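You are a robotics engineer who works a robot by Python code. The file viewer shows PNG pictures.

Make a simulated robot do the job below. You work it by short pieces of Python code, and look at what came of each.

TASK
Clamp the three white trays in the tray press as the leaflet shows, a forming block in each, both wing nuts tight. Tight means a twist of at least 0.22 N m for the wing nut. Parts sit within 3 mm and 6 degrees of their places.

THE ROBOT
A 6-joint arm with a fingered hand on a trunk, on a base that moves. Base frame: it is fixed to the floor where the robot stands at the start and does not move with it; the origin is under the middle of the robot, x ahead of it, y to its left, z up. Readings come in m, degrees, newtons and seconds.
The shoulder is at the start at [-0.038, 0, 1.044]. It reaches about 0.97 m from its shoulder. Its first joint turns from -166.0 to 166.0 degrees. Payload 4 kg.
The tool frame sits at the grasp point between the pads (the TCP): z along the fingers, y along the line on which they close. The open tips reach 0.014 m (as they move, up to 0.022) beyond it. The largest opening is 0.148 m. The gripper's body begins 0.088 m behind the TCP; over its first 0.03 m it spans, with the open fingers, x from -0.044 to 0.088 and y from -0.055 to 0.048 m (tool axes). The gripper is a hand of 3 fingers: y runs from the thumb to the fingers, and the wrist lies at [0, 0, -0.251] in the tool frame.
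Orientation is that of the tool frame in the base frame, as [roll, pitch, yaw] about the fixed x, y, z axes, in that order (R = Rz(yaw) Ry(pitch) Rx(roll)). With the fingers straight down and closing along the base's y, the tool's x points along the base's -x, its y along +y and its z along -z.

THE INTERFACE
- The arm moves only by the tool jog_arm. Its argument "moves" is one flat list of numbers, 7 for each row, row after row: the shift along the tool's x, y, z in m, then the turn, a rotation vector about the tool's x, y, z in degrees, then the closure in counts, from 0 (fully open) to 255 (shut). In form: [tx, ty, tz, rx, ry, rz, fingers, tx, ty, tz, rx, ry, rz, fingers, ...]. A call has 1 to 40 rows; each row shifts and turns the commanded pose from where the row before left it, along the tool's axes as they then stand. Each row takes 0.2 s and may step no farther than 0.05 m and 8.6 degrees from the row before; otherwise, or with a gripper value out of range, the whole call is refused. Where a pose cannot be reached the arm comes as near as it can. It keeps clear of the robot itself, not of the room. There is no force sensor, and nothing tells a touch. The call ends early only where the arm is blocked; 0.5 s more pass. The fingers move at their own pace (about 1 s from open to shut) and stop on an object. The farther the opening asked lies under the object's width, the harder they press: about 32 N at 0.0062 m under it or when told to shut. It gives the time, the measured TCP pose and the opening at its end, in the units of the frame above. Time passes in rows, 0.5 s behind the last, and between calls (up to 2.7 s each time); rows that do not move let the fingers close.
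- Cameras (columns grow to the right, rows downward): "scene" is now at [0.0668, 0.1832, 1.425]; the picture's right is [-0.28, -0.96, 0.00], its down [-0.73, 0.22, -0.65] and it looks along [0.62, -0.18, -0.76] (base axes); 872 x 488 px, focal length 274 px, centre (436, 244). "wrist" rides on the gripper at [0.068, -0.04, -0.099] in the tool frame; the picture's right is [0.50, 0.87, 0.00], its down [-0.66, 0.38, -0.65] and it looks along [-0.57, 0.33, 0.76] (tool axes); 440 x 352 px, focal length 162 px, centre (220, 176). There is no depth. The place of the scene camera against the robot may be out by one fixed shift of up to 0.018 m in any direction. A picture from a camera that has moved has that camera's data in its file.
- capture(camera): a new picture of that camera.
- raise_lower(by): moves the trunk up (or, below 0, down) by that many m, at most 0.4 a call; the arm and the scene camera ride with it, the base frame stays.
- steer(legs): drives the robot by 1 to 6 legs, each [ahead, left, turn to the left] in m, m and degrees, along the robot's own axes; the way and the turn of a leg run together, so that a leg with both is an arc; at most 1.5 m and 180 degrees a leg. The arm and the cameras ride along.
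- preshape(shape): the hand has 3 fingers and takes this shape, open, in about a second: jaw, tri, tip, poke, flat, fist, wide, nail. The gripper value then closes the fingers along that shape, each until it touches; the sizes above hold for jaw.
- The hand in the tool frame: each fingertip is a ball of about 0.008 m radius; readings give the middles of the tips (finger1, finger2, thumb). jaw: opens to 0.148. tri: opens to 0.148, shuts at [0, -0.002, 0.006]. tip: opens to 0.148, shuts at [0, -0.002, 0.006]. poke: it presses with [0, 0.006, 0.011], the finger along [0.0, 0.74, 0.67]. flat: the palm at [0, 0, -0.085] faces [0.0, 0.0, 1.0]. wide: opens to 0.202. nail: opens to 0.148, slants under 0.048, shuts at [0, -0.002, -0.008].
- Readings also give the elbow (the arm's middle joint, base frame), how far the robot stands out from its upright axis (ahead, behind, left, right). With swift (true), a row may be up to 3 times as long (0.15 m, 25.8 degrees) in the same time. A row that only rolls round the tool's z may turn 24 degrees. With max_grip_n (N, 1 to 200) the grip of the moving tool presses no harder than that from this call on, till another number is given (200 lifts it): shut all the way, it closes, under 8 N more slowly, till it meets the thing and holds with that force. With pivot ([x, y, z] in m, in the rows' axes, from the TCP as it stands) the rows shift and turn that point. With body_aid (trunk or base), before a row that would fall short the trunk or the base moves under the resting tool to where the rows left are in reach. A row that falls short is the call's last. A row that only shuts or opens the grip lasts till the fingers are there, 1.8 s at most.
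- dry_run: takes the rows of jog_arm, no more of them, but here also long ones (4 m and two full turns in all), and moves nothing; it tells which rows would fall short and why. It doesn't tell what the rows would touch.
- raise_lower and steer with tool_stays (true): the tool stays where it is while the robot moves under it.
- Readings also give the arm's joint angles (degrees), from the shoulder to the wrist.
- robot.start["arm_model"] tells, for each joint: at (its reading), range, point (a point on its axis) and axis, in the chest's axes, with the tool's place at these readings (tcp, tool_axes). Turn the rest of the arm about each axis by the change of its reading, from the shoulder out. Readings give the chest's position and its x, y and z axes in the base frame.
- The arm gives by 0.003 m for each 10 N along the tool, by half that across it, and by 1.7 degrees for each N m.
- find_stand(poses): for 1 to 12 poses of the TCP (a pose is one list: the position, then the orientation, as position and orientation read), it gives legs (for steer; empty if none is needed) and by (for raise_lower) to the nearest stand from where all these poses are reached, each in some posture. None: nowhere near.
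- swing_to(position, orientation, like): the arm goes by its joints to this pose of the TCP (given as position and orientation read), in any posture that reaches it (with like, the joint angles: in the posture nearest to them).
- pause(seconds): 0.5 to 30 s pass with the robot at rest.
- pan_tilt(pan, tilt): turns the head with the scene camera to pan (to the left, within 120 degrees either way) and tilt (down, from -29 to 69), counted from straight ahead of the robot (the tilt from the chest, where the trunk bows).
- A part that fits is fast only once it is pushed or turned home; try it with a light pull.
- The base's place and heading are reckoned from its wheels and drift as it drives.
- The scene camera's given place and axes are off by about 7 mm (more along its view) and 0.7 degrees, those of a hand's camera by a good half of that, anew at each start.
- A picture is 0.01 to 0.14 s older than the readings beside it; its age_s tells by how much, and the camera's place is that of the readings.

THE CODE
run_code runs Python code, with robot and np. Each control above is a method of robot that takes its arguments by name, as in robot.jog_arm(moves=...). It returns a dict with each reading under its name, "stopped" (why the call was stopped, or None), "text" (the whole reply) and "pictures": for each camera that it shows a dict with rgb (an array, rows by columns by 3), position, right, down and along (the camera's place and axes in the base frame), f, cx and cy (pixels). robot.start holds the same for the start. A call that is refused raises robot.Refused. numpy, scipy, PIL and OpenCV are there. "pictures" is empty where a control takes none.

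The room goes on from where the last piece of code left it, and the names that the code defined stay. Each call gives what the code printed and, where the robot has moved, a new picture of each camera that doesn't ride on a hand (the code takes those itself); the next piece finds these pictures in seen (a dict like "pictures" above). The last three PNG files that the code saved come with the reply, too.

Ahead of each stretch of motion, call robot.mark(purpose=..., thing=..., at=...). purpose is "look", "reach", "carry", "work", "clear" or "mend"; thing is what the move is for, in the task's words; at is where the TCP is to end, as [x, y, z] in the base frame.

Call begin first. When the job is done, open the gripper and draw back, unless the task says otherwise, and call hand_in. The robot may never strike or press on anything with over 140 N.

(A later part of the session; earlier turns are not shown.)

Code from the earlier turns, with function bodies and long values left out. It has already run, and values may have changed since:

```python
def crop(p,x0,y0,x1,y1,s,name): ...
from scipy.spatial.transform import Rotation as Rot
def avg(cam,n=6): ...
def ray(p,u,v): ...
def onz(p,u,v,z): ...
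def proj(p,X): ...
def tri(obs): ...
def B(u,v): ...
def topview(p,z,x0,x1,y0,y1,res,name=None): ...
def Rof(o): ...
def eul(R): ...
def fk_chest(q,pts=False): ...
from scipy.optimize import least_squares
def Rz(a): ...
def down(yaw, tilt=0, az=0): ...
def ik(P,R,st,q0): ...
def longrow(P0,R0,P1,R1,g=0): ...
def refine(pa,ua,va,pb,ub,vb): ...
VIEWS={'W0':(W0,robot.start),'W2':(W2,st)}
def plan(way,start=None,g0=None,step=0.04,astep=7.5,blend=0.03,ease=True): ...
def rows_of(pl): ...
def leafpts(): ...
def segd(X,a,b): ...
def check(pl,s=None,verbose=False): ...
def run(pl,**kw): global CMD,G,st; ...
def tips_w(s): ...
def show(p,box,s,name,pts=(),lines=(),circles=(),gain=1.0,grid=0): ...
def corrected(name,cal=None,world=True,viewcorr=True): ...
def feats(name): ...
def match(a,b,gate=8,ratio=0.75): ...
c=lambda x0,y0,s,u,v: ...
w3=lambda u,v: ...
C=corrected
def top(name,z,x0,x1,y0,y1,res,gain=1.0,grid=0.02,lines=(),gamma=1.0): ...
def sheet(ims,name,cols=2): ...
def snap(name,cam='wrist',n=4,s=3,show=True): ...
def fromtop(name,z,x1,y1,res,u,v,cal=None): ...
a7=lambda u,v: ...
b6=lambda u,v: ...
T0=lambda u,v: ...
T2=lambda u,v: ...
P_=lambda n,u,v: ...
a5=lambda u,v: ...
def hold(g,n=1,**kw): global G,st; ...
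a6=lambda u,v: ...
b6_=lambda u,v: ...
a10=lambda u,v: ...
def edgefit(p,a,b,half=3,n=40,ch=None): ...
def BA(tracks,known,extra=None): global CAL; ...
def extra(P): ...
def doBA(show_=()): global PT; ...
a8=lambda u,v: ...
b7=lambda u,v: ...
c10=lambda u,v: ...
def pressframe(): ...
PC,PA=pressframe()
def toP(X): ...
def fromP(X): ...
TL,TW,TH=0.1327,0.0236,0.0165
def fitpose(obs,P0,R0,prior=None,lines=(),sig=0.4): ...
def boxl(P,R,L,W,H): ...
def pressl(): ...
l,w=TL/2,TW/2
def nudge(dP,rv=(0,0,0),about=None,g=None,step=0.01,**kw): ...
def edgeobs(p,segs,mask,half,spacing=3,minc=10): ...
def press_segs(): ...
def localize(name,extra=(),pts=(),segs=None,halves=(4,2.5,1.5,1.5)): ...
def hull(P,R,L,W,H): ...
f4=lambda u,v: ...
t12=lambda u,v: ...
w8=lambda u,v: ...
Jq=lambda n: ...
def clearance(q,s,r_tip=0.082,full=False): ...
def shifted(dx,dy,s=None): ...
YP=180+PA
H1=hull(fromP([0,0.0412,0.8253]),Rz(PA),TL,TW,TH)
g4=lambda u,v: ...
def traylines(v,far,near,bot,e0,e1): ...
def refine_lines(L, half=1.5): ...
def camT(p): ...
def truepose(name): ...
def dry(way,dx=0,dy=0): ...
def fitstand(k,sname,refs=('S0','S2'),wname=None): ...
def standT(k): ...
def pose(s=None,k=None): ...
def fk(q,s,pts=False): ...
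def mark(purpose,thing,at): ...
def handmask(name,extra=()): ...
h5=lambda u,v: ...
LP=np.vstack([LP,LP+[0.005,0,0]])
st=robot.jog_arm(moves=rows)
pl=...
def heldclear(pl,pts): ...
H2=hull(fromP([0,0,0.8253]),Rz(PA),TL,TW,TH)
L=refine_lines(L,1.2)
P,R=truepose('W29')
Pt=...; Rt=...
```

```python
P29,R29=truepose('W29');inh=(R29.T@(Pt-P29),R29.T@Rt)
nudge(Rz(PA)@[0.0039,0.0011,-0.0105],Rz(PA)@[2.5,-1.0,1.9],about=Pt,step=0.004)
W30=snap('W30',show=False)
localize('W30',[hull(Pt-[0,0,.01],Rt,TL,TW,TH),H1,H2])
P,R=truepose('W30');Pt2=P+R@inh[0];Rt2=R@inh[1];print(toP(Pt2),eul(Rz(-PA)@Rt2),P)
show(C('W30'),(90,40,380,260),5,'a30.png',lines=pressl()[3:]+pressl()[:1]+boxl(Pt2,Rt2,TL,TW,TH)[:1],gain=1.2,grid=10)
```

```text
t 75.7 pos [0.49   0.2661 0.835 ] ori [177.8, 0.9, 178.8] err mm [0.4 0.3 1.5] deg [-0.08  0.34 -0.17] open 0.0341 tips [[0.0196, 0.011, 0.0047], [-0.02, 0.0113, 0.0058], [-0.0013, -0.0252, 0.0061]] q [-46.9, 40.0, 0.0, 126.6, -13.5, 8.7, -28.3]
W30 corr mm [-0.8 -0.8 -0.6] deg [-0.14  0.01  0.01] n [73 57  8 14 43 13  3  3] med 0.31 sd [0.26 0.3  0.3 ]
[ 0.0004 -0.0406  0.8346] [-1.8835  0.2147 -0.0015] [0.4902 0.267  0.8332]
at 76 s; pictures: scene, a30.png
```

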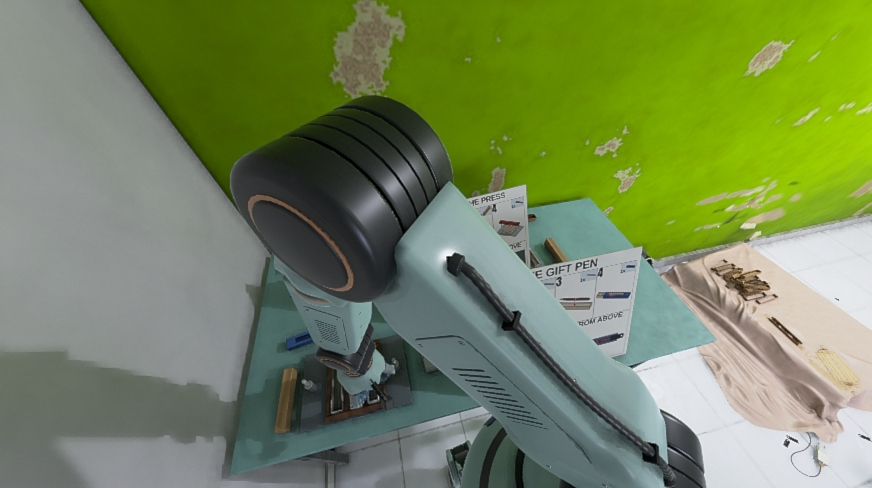

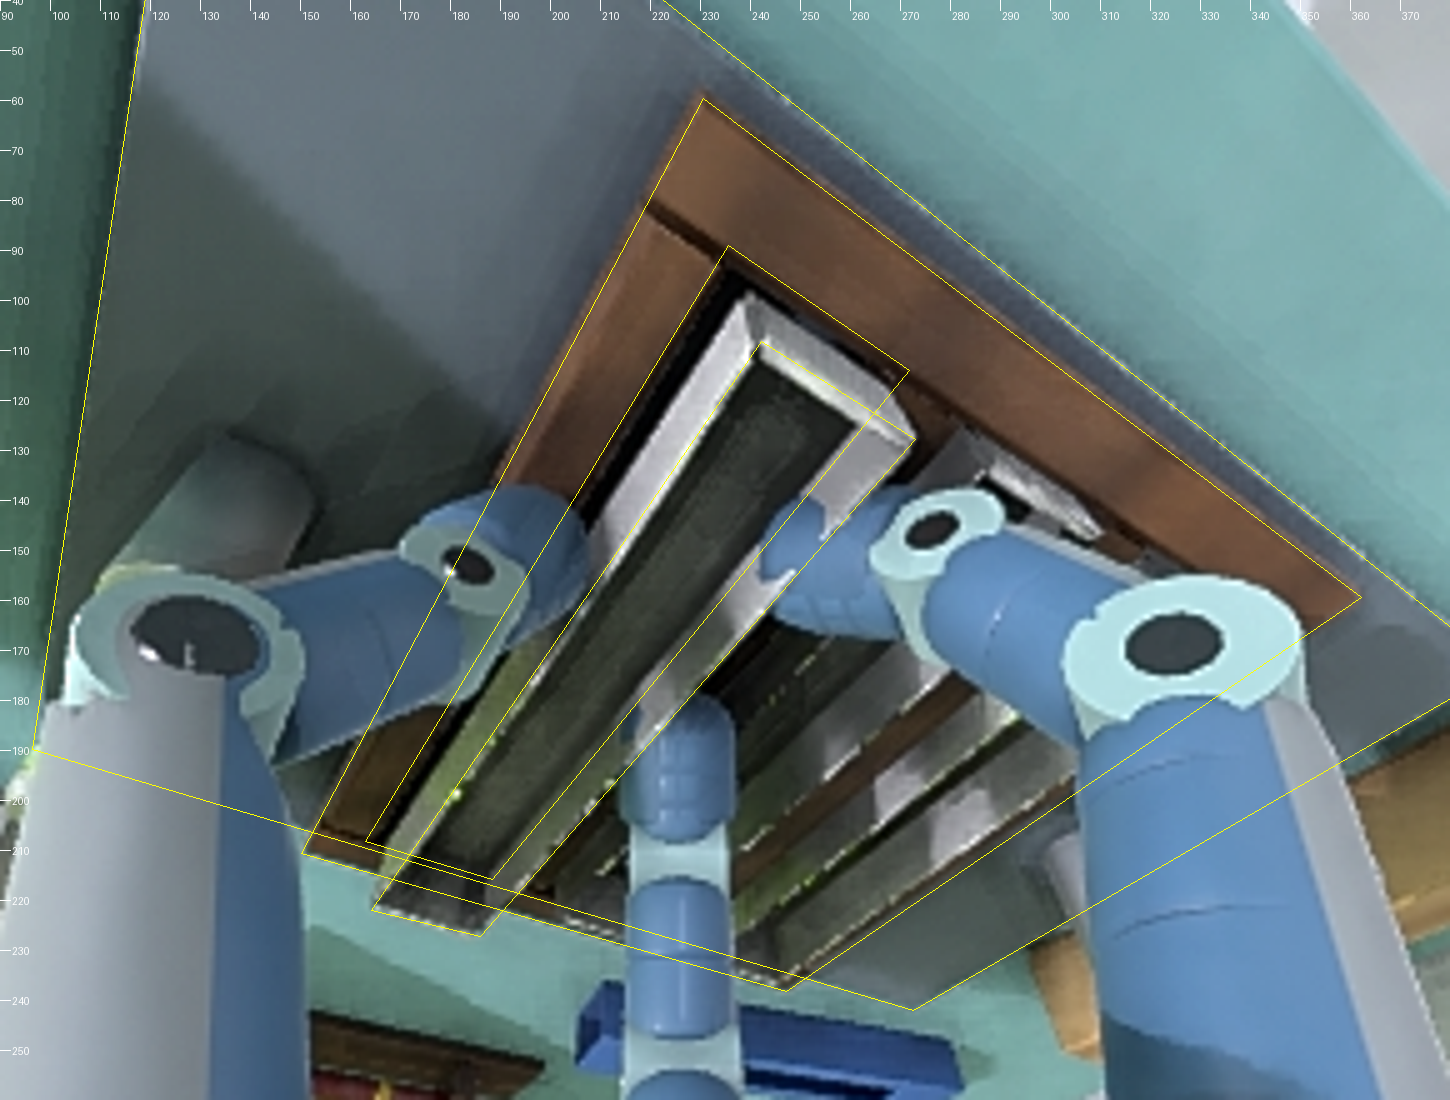

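```python
nudge(Rz(PA)@[0,-0.0008,-0.0008])
mark('clear','third white tray',[0.49,0.266,0.87])
hold(181,3)
snap('W31',n=2,show=False);W31=snap('W31',show=False)
Pt=fromP([0,-0.042,0.8253]);Rt=Rz(PA);H3=hull(Pt,Rt,TL,TW,TH)
localize('W31',[H1,H2,H3])
show(C('W31'),(90,40,380,260),5,'a31.png',lines=pressl()[3:]+[boxl(fromP([0,k*0.042,0.8253]),Rt,TL,TW,TH)[0] for k in(-1,0,1)],gain=1.2,grid=10)
```

```text
t 76.4 pos [0.49   0.2652 0.8337] ori [177.8, 0.8, 178.7] err mm [ 0.  -0.1 -0.5] deg [ 0.   0.1 -0.1] open 0.0341 tips [[0.0196, 0.011, 0.0047], [-0.02, 0.0113, 0.0058], [0.0008, -0.0244, 0.0047]] q [-46.8, 40.0, 0.0, 126.7, -13.6, 8.7, -28.2]
t 77.8 stopped None pos [0.4916, 0.2592, 0.8334] [177.7, 0.8, 178.8] open 0.0427 tips [[0.0221, 0.0139, 0.005], [-0.0234, 0.013, 0.0053], [-0.0001, -0.0275, 0.0054]]
W31 corr mm [ 0.5 -0.3 -0.8] deg [-0.08 -0.05 -0.13] n [78 49  8 14 42 17  3  2] med 0.17 sd [0.26 0.27 0.28]
at 78 s; pictures: scene, a31.png
```

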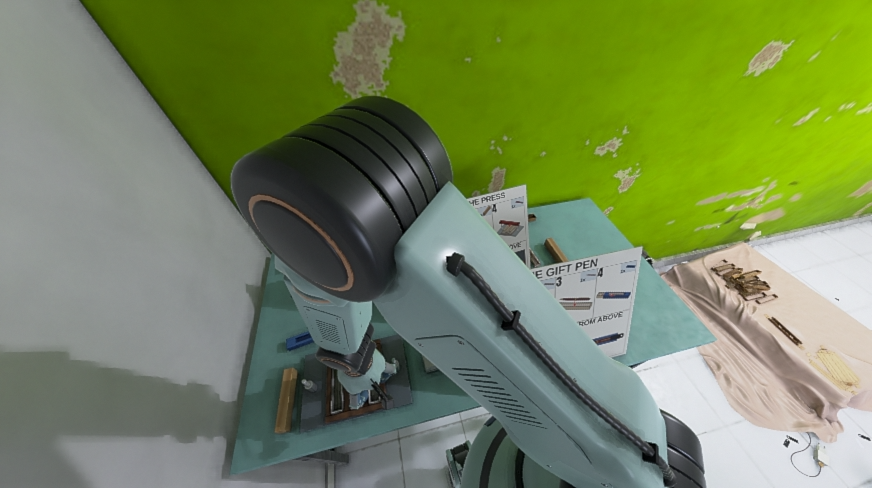

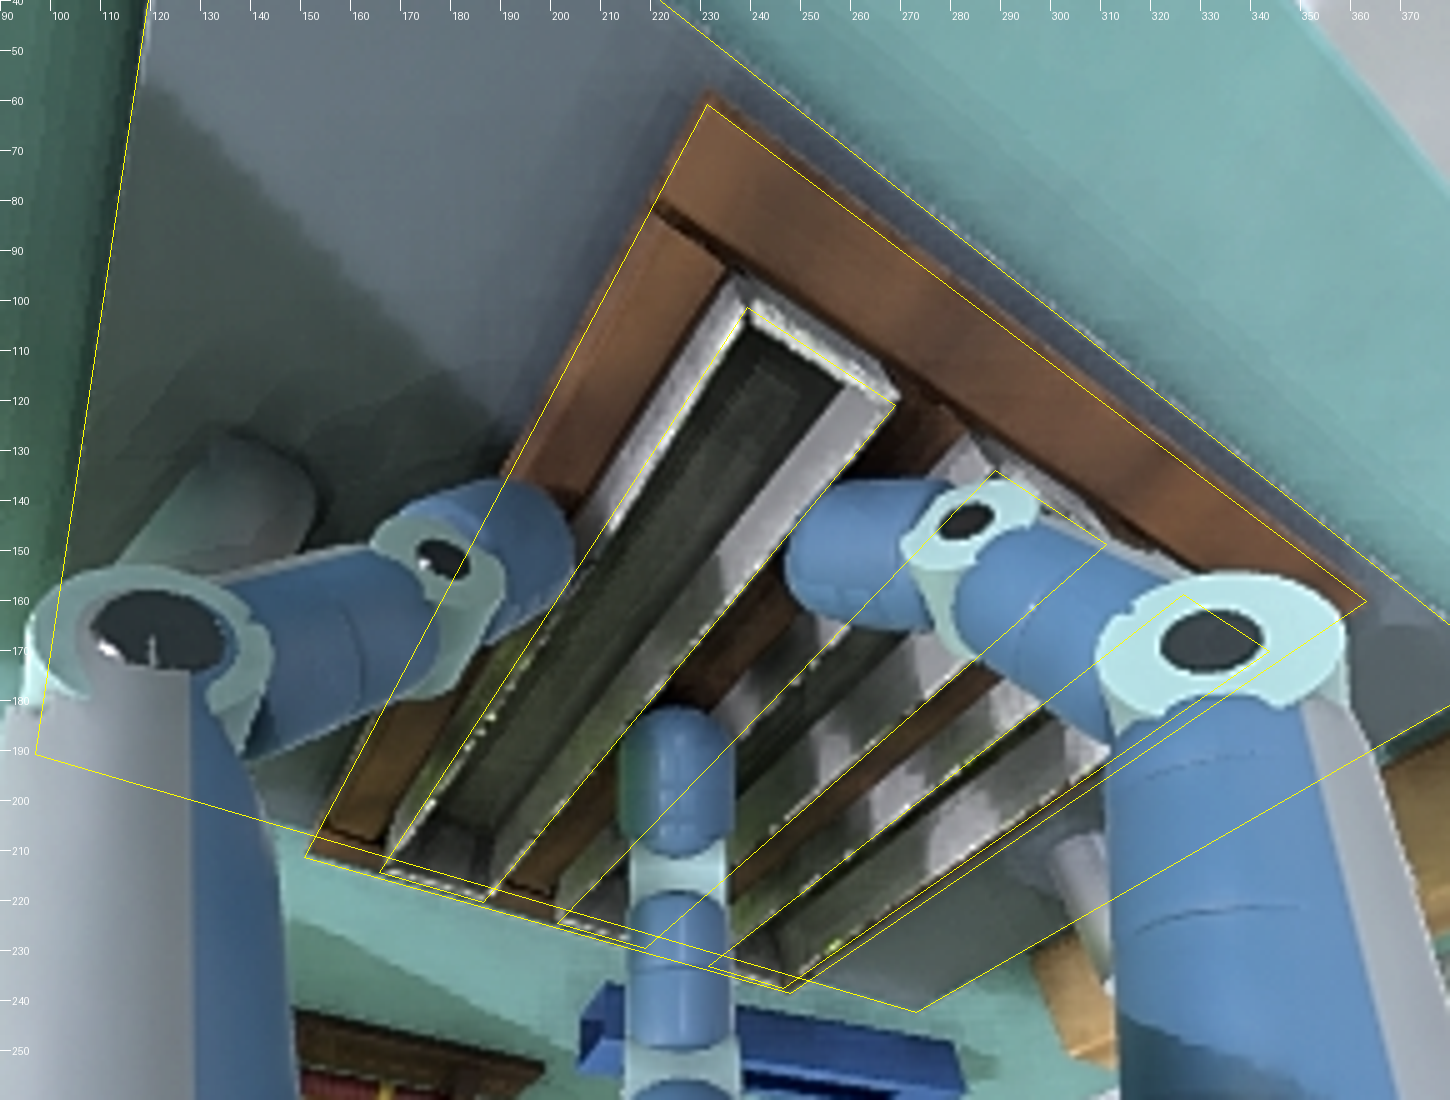

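```python
P,R=pose()
pl=plan([(P+[-0.002,0.001,0.04],R,181),([0.485,0.30,0.92],down(177),170),([0.487,0.45,0.92],down(176.6),162),([0.488,0.468,0.872],down(176.6),162)],step=0.04,blend=0.02)
check(pl);print(robot.dry_run(moves=rows_of(pl))['text'][:100])
mark('reach','first forming block',[0.488,0.468,0.83])
run(pl);W32=snap('W32',show=False);S32=snap('S32','scene',show=False)
localize('W32',[H1,H2,H3])
show(C('W32'),(0,0,440,260),4,'a32.png',lines=pressl()[3:],gain=1.2,grid=10)
sheet([top('W32',0.8303,0.42,0.61,0.42,0.50,0.00016,gain=1.2,grid=0.01)],'b32.png')
```

```text
rows 9 ik err 0.0 leaflet clearance ('tht', 0.146, array([0.489, 0.266, 0.855])) q end [-62.  50.   0.  91.  -6.  38. -20.]
every row is in reach
fingertips at the last pose, as now bent (base frame): [[0.468, 0.477, 0.868],
t 80.0 pos [0.4874 0.4688 0.8715] ori [179.8, 0.2, 176.9] err mm [-0.6  0.8 -0.5] deg [ 0.19 -0.21  0.33] open 0.0539 tips [[0.0294, 0.0189, 0.0047], [-0.0298, 0.0173, 0.0065], [-0.0002, -0.0352, 0.0066]] q [-62.0, 49.4, 0.0, 90.9, -5.9, 37.7, -20.0]
W32 corr mm [ 0.3  0.9 -1.1] deg [0.13 0.07 0.  ] n [25  0  1  0  1  0  8 37] med 0.13 sd [0.41 0.46 0.67]
at 80 s; pictures: scene, a32.png, b32.png
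```

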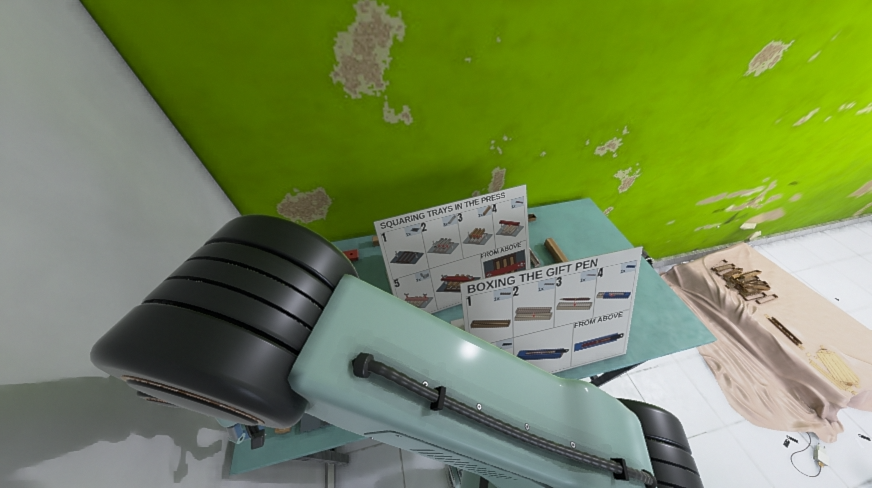

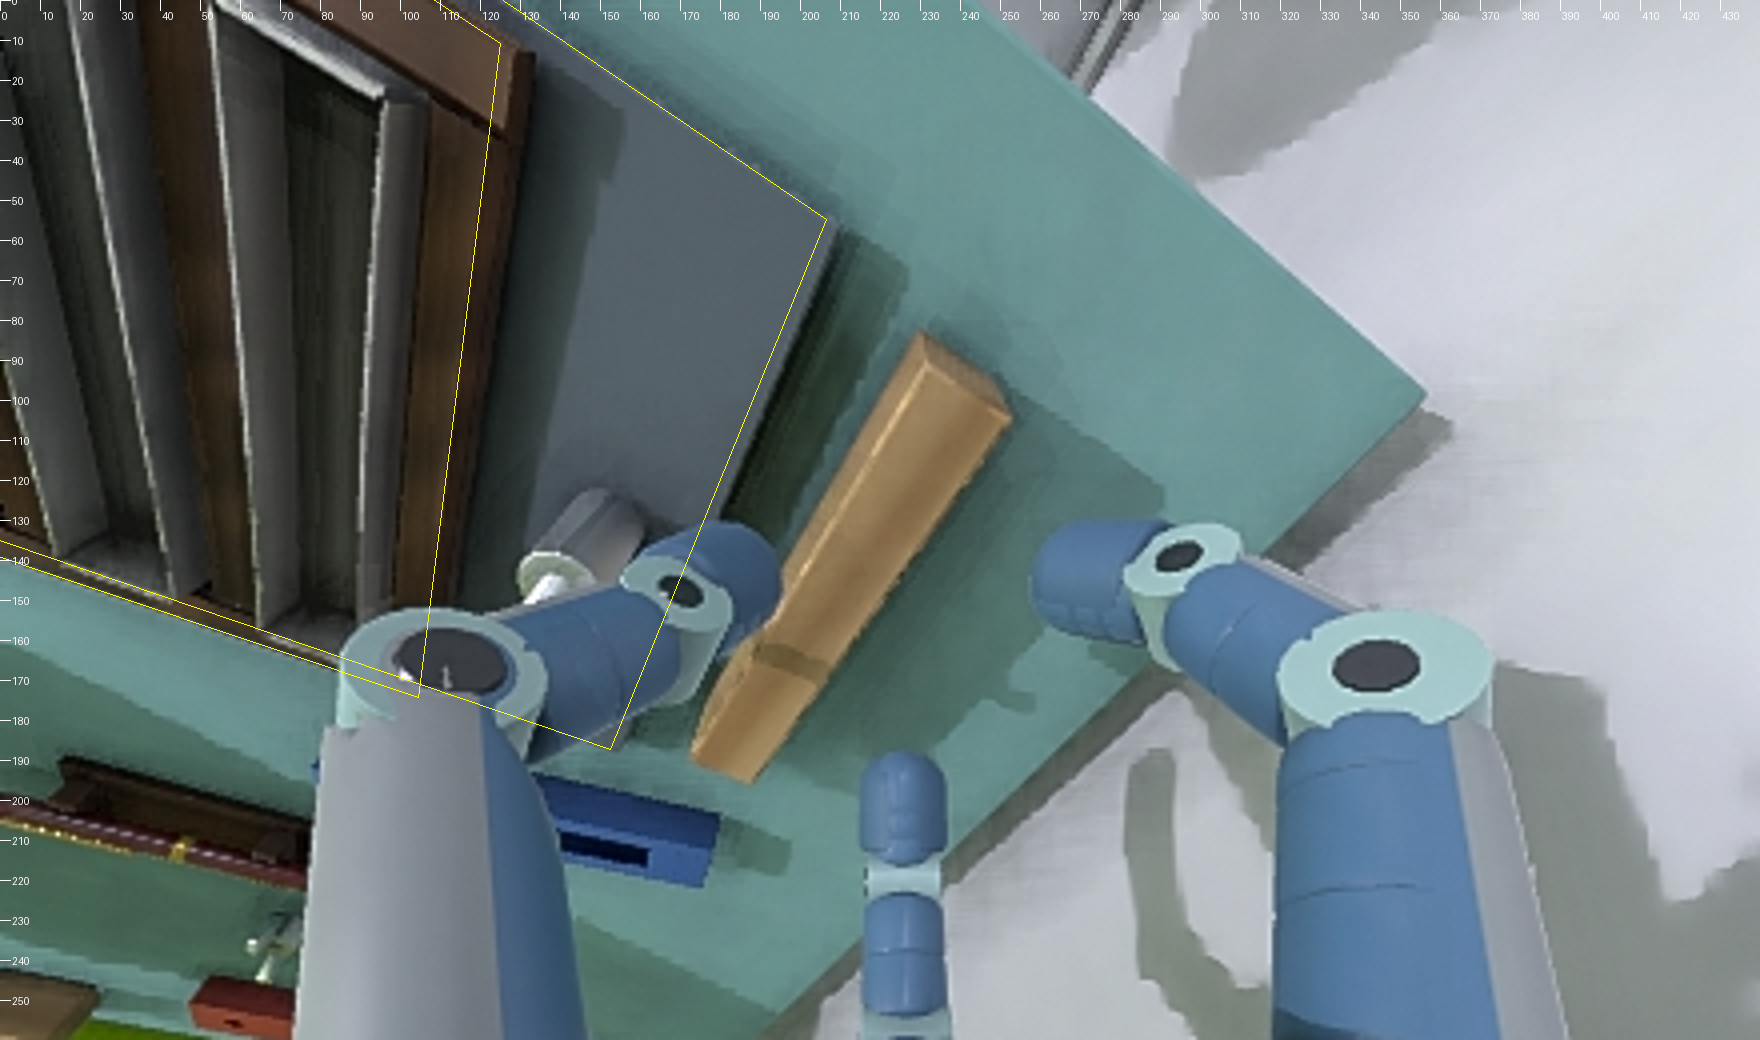

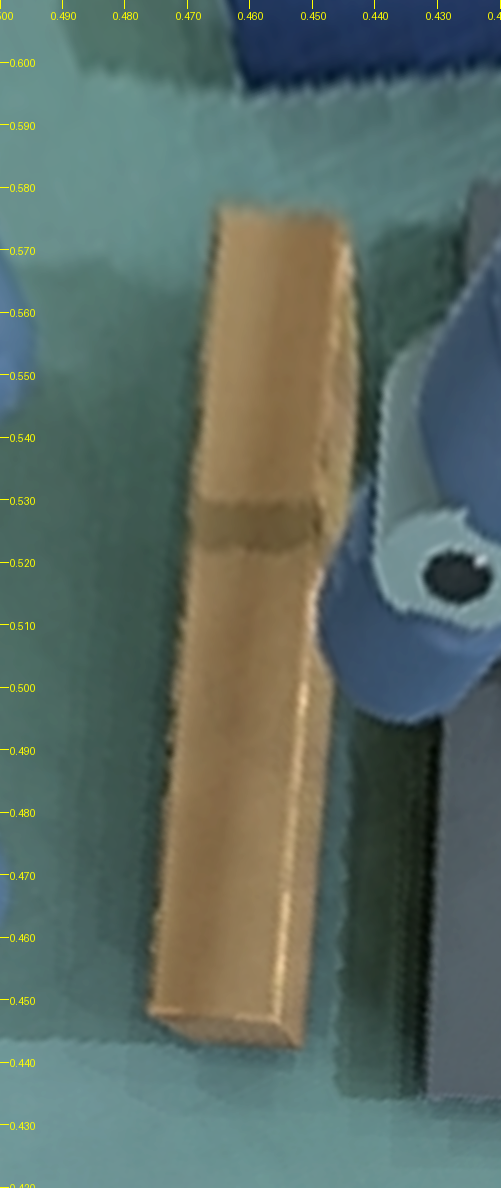

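```python
localize('W32',[H1,H2,H3],pts=[(PT['frameFL'],g4(516,52)),(PT['plateFL'],g4(834,223)),(PT['tabFL'],g4(1427,395))],halves=(2,1.5))
localize('W7',[],halves=(2,1.5))
show(C('W32'),(160,70,270,205),10,'a32.png',gain=1.2,grid=10)
show(C('W32'),(0,0,150,180),8,'b32.png',lines=pressl()[3:]+[boxl(fromP([0,k*0.042,0.8253]),Rz(PA),TL,TW,TH)[0] for k in(0,1)],gain=1.8,grid=10)
sheet([show(C('W7'),(260,110,410,230),6,None,gain=1.2,grid=10),show(C('W14'),(265,105,435,230),6,None,gain=1.2,grid=10)],'c32.png',cols=1)
```

```text
W32 corr mm [ 0.2 -1.  -1.2] deg [-0.06  0.12  0.27] n [26  0  0 20  4  0  9 17] med 0.77 sd [0.4  0.44 0.4 ]
W7 corr mm [ 0.7 -1.7 -0.2] deg [ 0.04  0.15 -0.04] n [40 19 22 23 28 34 16 15] med 0.21 sd [0.35 0.4  0.21]
at 80 s; pictures: a32.png, b32.png, c32.png
```

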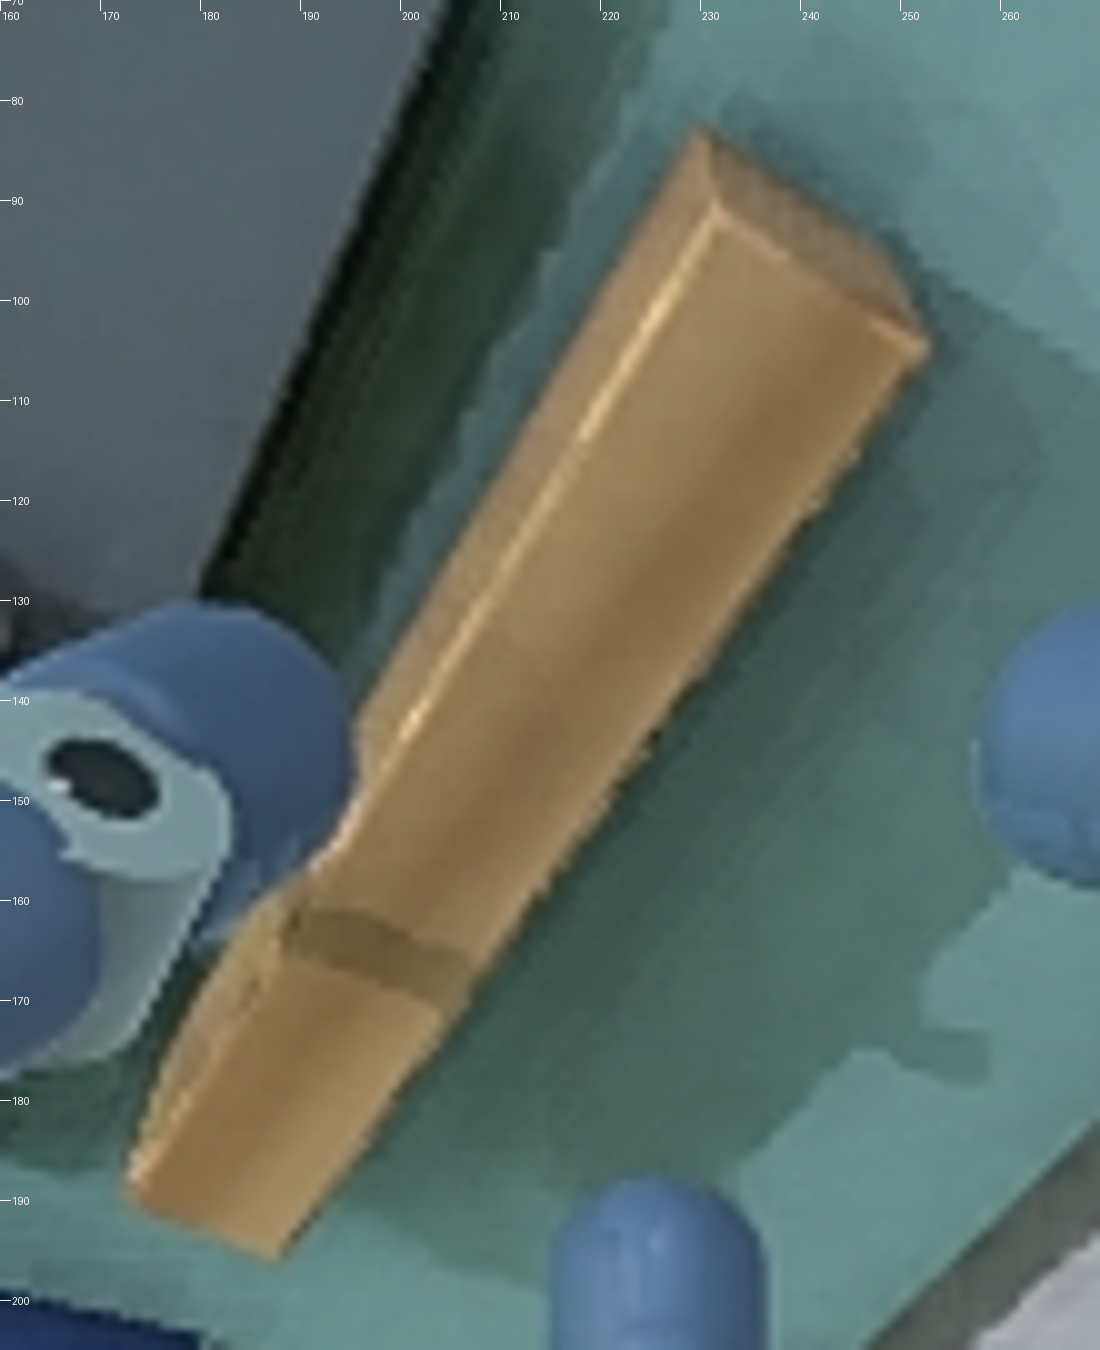

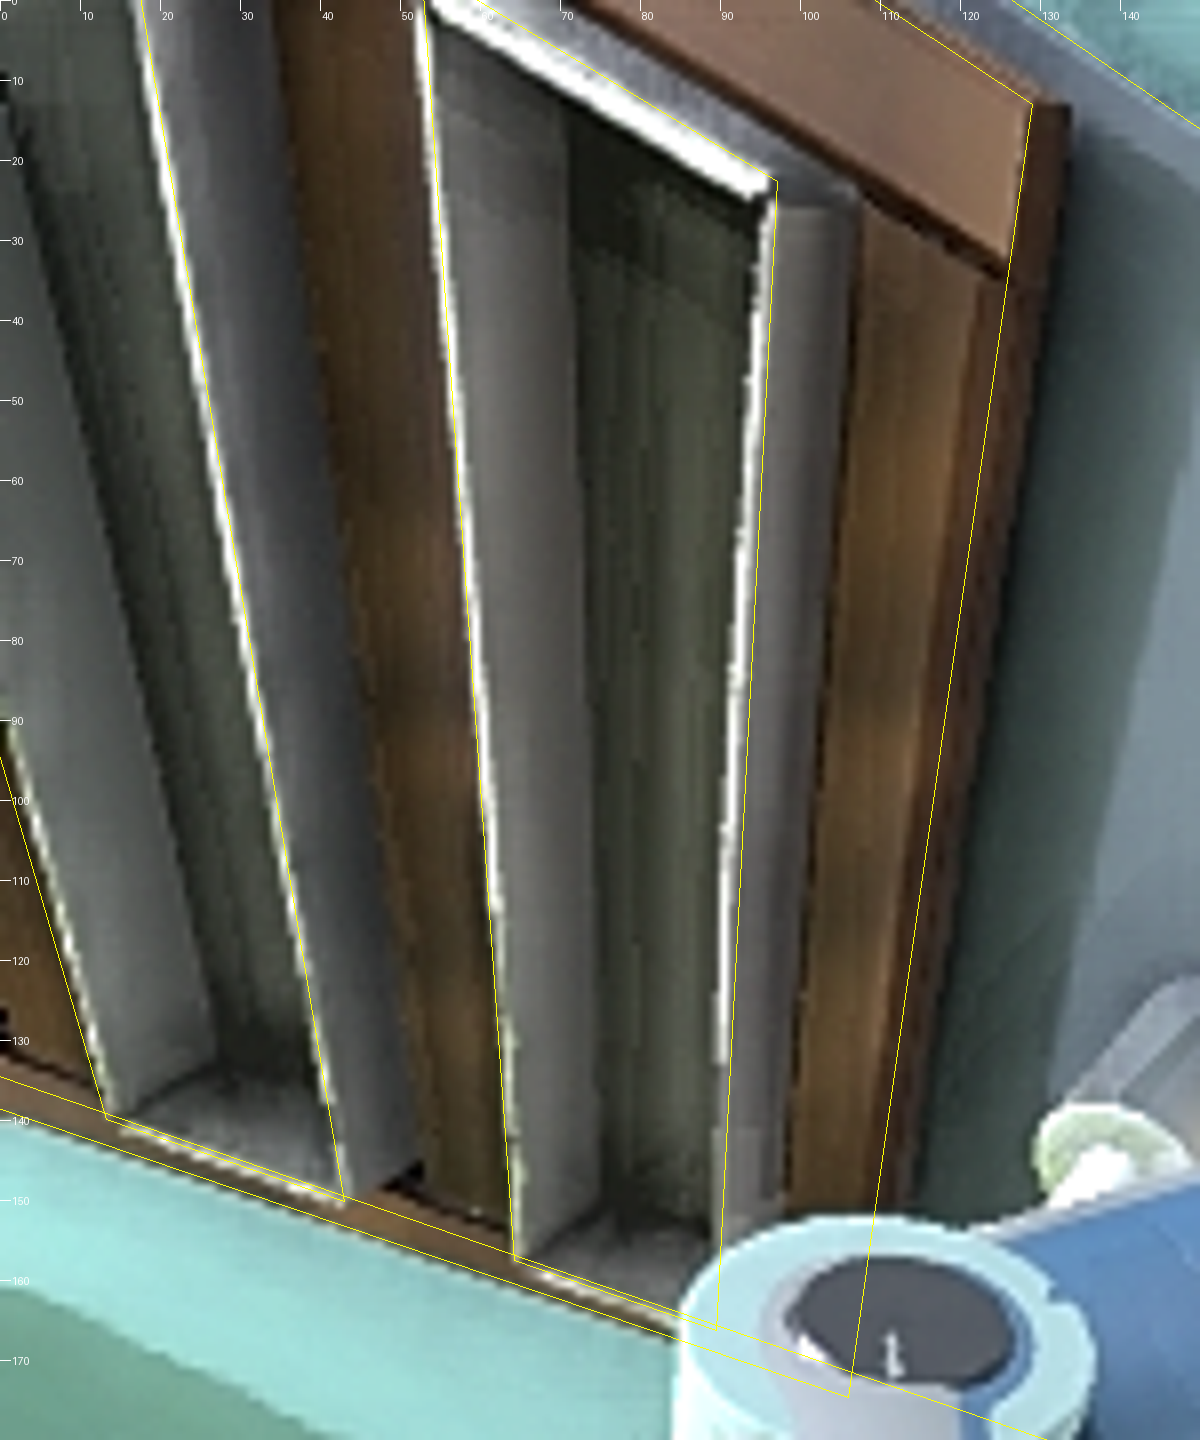

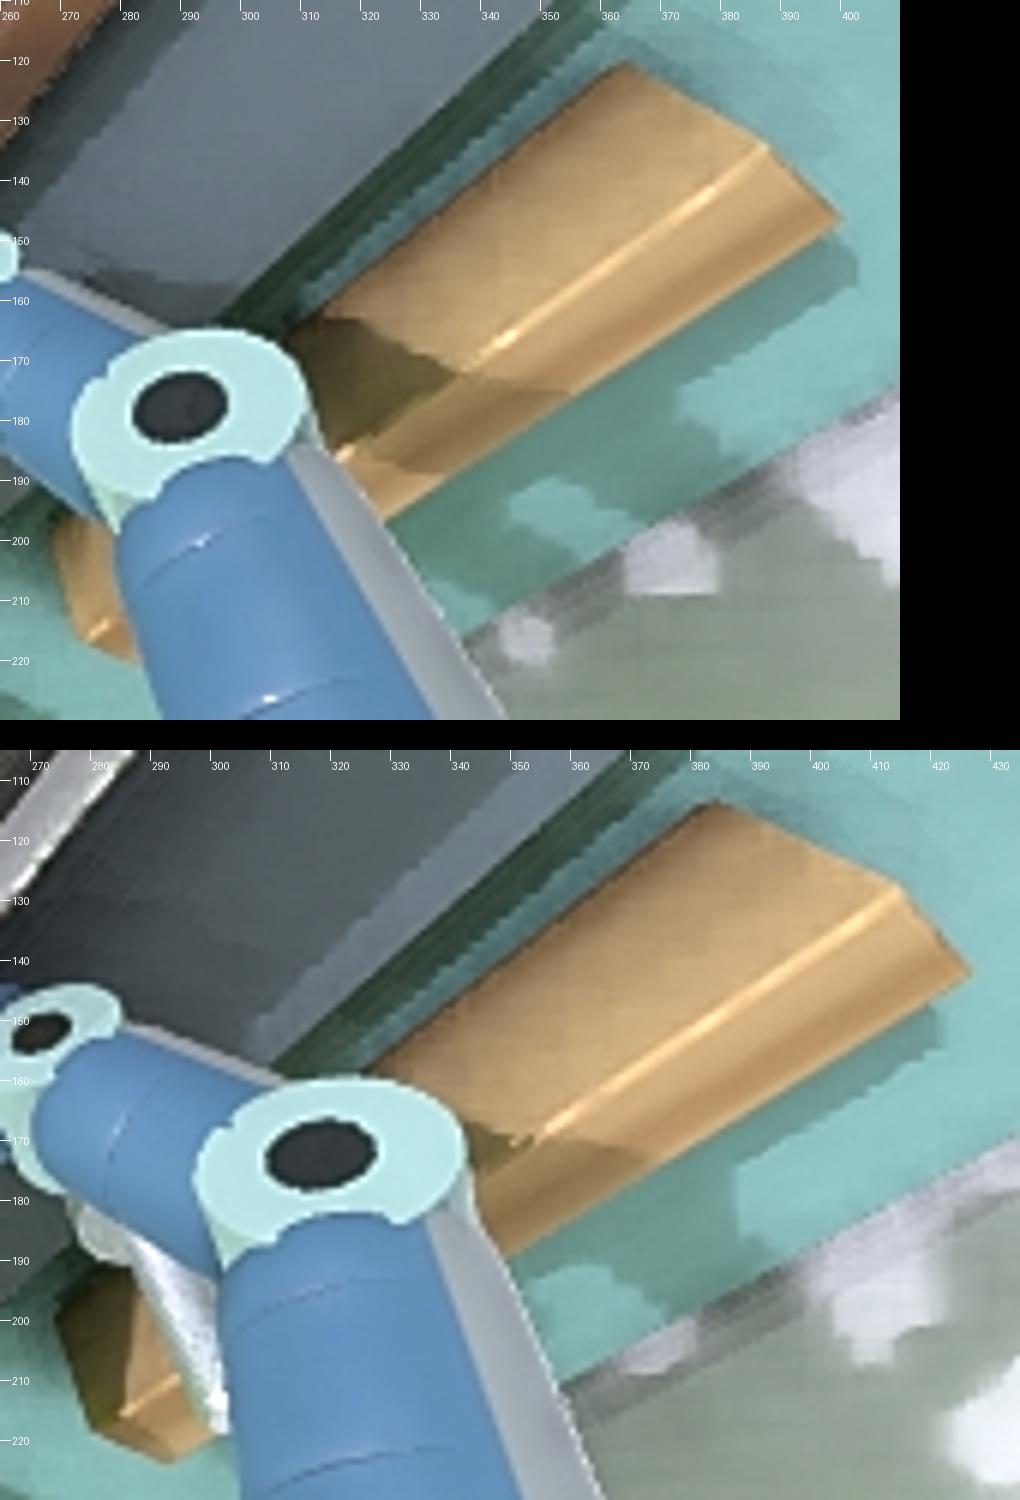

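```python
k10=lambda u,v:c(160,70,10,u,v);k6=lambda u,v:c(260,110,6,u,v);m6=lambda u,v:c(265,105,6,u,v)
ob=[('W32',(-1,-1,1),k10(719,203)),('W32',(-1,1,1),k10(936,346)),('W32',(1,1,1),k10(283,1266)),('W32',(1,-1,1),k10(120,1194)),('W32',(-1,-1,0),k10(703,120)),
('W7',(-1,-1,0),k6(625,58)),('W7',(-1,-1,1),k6(768,146)),('W7',(-1,1,1),k6(845,217)),('W7',(1,-1,0),k6(50,527)),('W7',(1,-1,1),k6(80,640)),
('W14',(-1,-1,0),m6(716,47)),('W14',(-1,-1,1),m6(903,135)),('W14',(-1,1,1),m6(974,220)),('W14',(1,-1,0),m6(55,570)),('W14',(1,-1,1),m6(92,682)),('W14',(1,1,1),m6(172,716))]
cams={v:C(v) for v in ('W32','W7','W14')}
def f(x):
    r=[]
    for v,(a,b,t),uv in ob:
        X=np.array([x[0],x[1],x[6]])+Rz(x[2])@[a*x[3]/2,b*x[4]/2,t*x[5]]+(x[7:10] if v=='W32' else 0)
        r+=list(proj(cams[v],X)-uv)
    return np.r_[r,x[7:10]/0.003]
s=least_squares(f,[0.513,0.46,-4,0.128,0.02,0.031,0.7986,0,0,0],x_scale=[.001,.001,1]+[.001]*7);print(s.x,s.fun.round(1))
# tray inner size from W32 and W21
n8=lambda u,v:c(0,0,8,u,v)
for v,pp in (('W32',[n8(429,60),n8(490,790),n8(517,1200),n8(762,260),n8(737,650),n8(718,1050),n8(500,62),n8(740,192),n8(570,1272),n8(660,1307)]),):
    print(np.array([toP(onz(C(v),*uv,0.8253))[:2] for uv in pp]))
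```

```text
[ 0.5114  0.4595 -4.9102  0.1305  0.0214  0.0291  0.7999  0.0004 -0.0006
 -0.0004] [ 0.2 -0.2  0.   0.5 -0.3 -0.6 -0.   0.5 -0.  -0.1 -0.4  0.5  0.1 -0.2
 -0.1  0.3 -0.3  1.3 -0.1  0.1 -0.2 -0.2 -0.  -0.3  0.3 -0.2  0.2 -0.6
  0.5 -0.2 -0.1 -0.3  0.1 -0.2 -0.1]
[[-0.0608  0.0302]
 [-0.0011  0.031 ]
 [ 0.0552  0.0309]
 [-0.0605  0.053 ]
 [-0.0278  0.0525]
 [ 0.0196  0.0524]
 [-0.0633  0.0349]
 [-0.0642  0.0512]
 [ 0.0649  0.0365]
 [ 0.0656  0.0469]]
at 80 s; pictures: none, as the robot has not moved
```

```python
print(truepose('W32')[0],pose()[0])
pl=plan([([0.489,0.4677,0.85],down(175.1),165),([0.489,0.4677,0.8268],down(175.1),165)],step=0.02,blend=0.01,start=truepose('W32'))
run(pl);W33=snap('W33',show=False)
hold(206,5,max_grip_n=7)
W34=snap('W34',show=False);P,R=truepose('W34');print(P)
sheet([show(C(n),(140,70,300,240),5,None,circles=[(truepose(n)[0]+truepose(n)[1]@np.array(t),0.008) for t in VIEWS[n][1]['fingertips']],gain=1.2,grid=10) for n in('W33','W34')],'grip9.png')
```

```text
[0.4874 0.4691 0.8726] [0.4874 0.4688 0.8715]
t 81.1 pos [0.4892 0.4657 0.8276] ori [180.0, 0.1, 174.7] err mm [ 0.2 -2.   0.8] deg [-0.01 -0.1  -0.37] open 0.0524 tips [[0.0305, 0.017, 0.006], [-0.03, 0.0173, 0.0056], [-0.0001, -0.0342, 0.0053]] q [-61.4, 54.5, 0.0, 89.8, -6.4, 33.7, -17.6]
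t 83.0 stopped None pos [0.4907, 0.4593, 0.828] [179.8, 0.2, 174.7] open 0.0306 tips [[0.0152, 0.0097, 0.0036], [-0.0149, 0.0096, 0.0041], [-0.0003, -0.0232, 0.0048]]
[0.4893 0.4688 0.8281]
at 83 s; pictures: scene, grip9.png
```

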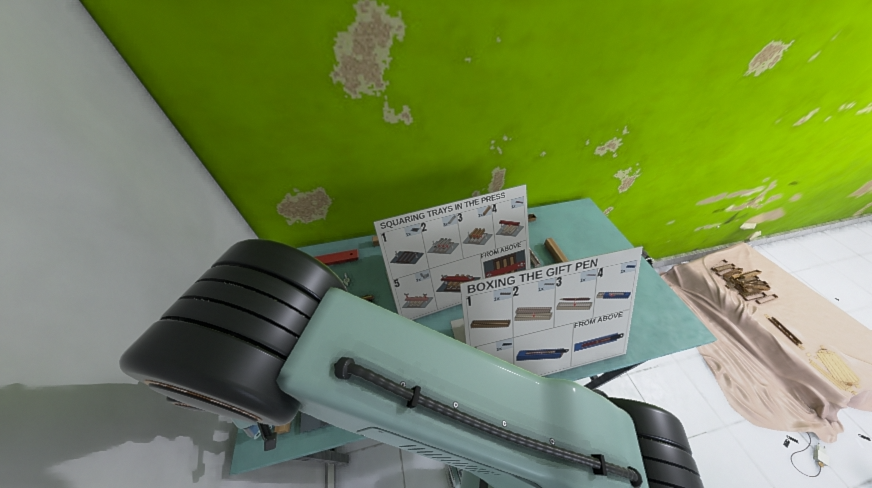

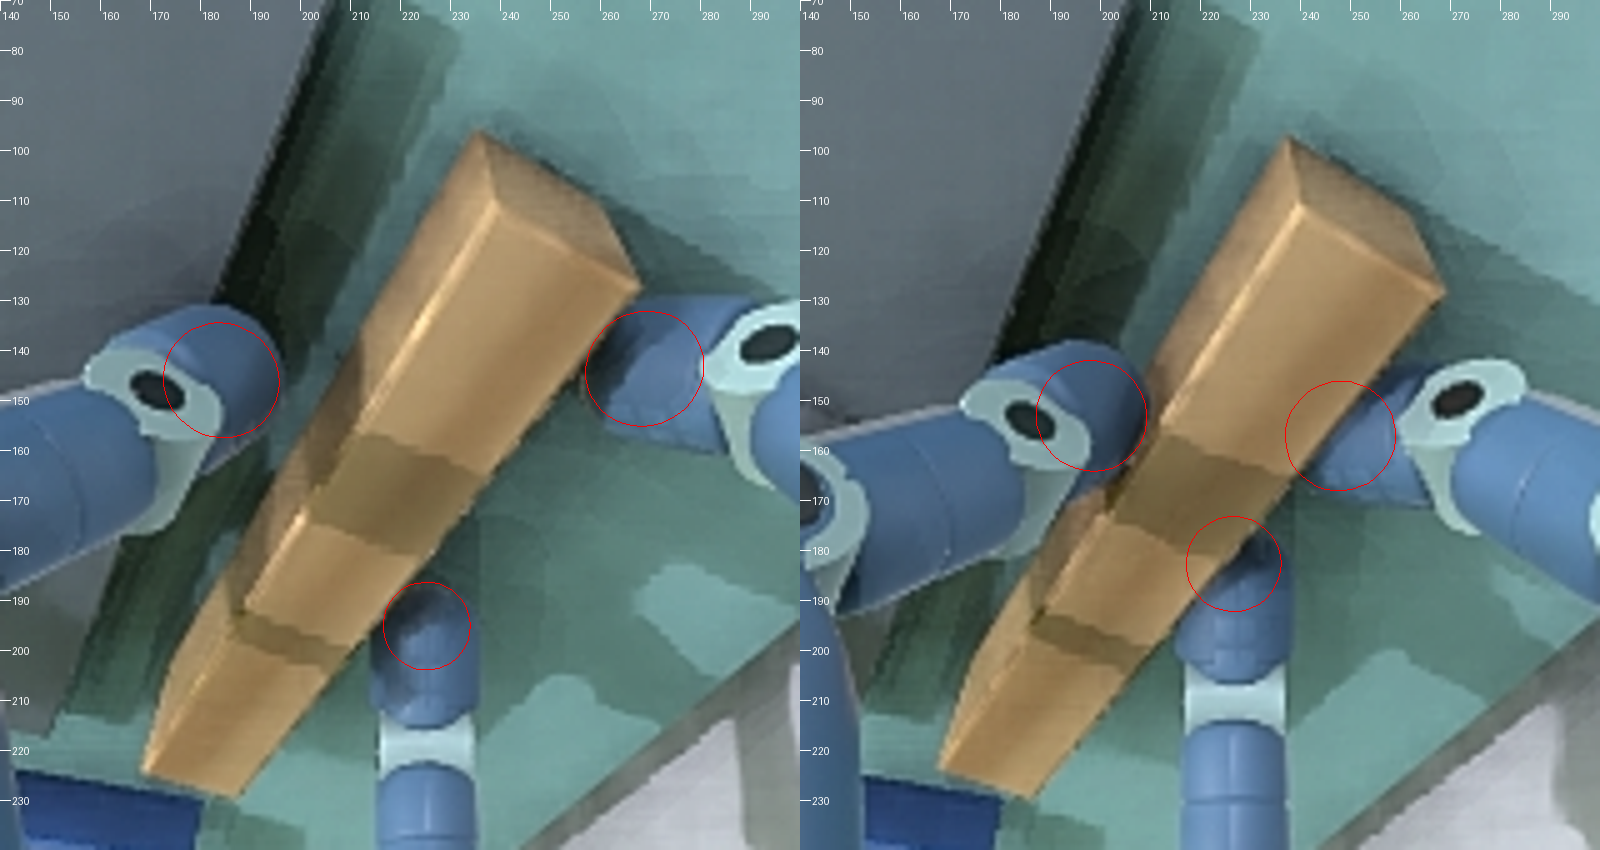

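```python
mark('carry','first forming block',fromP([-0.023,0.048,0.838]))
P,R=pose()
pl=plan([(P+[0,0,0.022],R,206)],step=0.008);run(pl)
W35=snap('W35',show=False)
sheet([show(C(n),(140,70,300,240),5,None,circles=[(truepose(n)[0]+truepose(n)[1]@np.array(t),0.008) for t in VIEWS[n][1]['fingertips']],gain=1.2,grid=10) for n in('W34','W35')],'grip10.png')
```

```text
t 84.3 pos [0.4879 0.4668 0.8498] ori [179.8, 0.1, 174.7] err mm [-1.2  1.1 -0.2] deg [0.01 0.1  0.  ] open 0.0295 tips [[0.0136, 0.0099, 0.0044], [-0.0141, 0.0112, 0.0031], [-0.0002, -0.0224, 0.006]] q [-61.6, 51.9, 0.0, 90.6, -6.1, 35.6, -17.7]
at 84 s; pictures: scene, grip10.png
```

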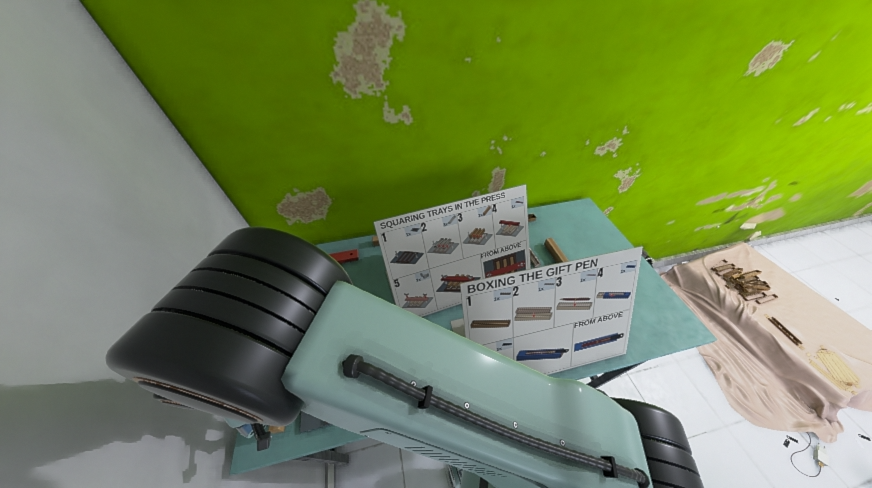

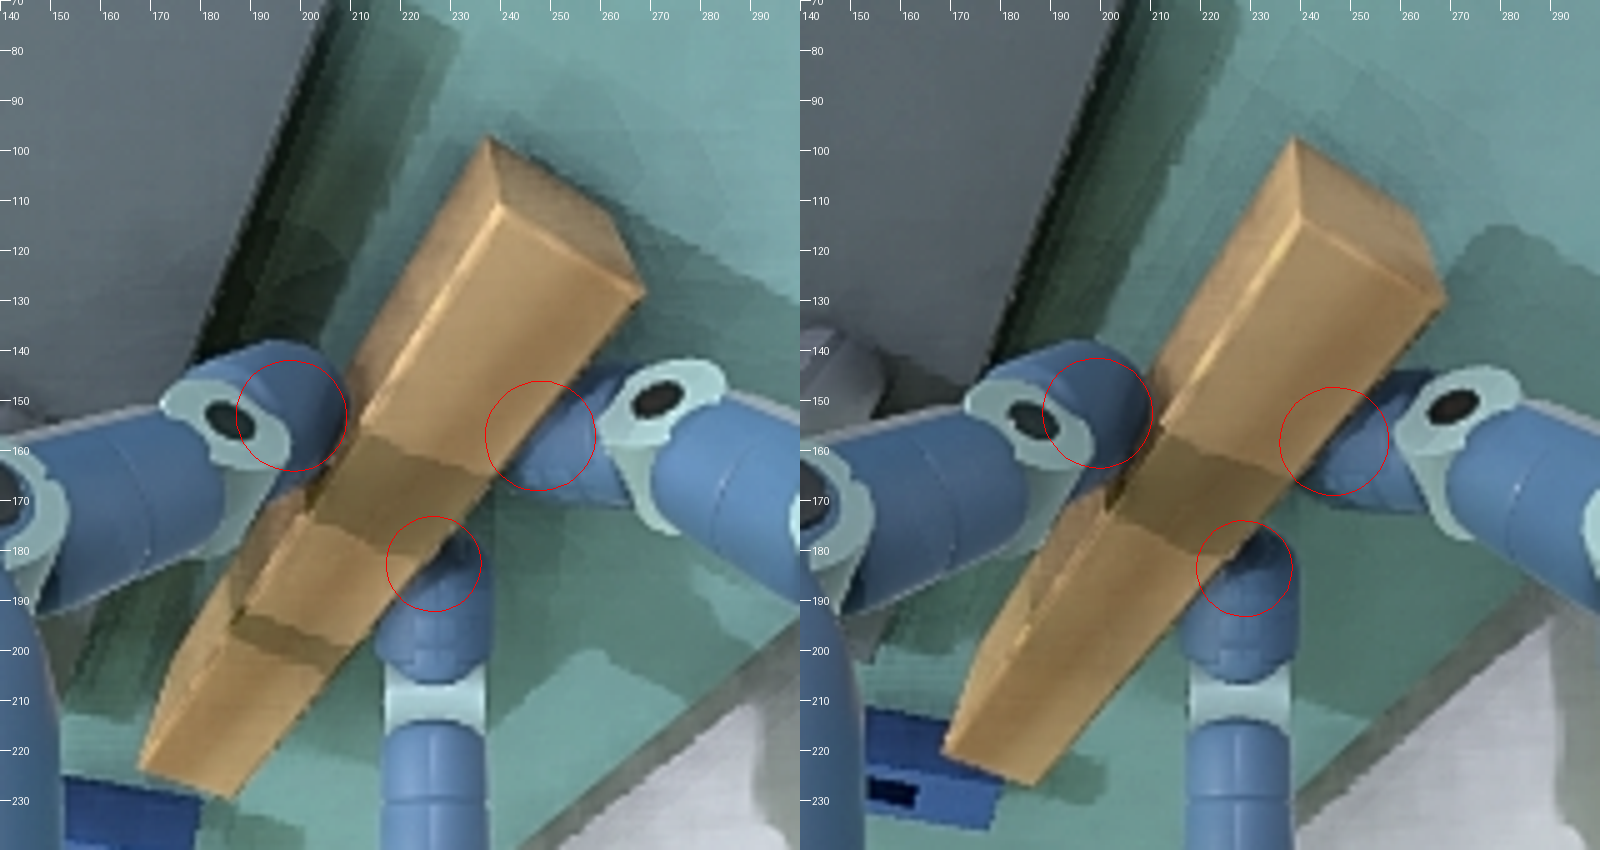

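```python
Rp=Rot.from_rotvec(Rz(PA)@np.radians([0,-2.5,0])).as_matrix()@down(YP)
P,R=pose()
pl=plan([(P+[0,0,0.06],R,206),([0.489,0.44,0.935],Rp,206),(fromP([-0.023,0.06,0.935]),Rp,206),(fromP([-0.023,0.0475,0.905]),Rp,206),(fromP([-0.023,0.0475,0.864]),Rp,206)],step=0.03,blend=0.012)
check(pl);run(pl)
W36=snap('W36',show=False)
BL_,BW,BH=0.130,0.021,0.0295
Pb=fromP([0,0.042,0.865]);Rb=Rz(PA)
localize('W36',[hull(Pb,Rb,BL_,BW,BH),H1,H2,H3])
show(C('W36'),(0,0,440,260),4,'a36.png',lines=pressl()[3:],gain=1.2,grid=10)
show(C('W36'),(150,60,300,240),8,'b36.png',gain=1.2,grid=10)
```

```text
rows 10 ik err 0.0 leaflet clearance ('th', 0.198, array([0.494, 0.35 , 0.864])) q end [-55.  41.   0. 114. -14.  22. -18.]
t 86.8 pos [0.4967 0.3493 0.8626] ori [-179.9, 2.5, 177.2] err mm [ 2.5 -0.3 -1.4] deg [-0.1   0.    0.09] open 0.0302 tips [[0.0172, 0.0118, 0.0051], [-0.0183, 0.0124, 0.0051], [-0.0002, -0.0224, 0.006]] q [-55.2, 41.0, 0.0, 113.4, -14.3, 22.8, -18.5]
W36 corr mm [ 0.7 -2.6 -0.4] deg [0.04 0.23 0.02] n [47 18 17 14 43 46  3  6] med 0.28 sd [0.32 0.41 0.3 ]
at 87 s; pictures: scene, a36.png, b36.png
```

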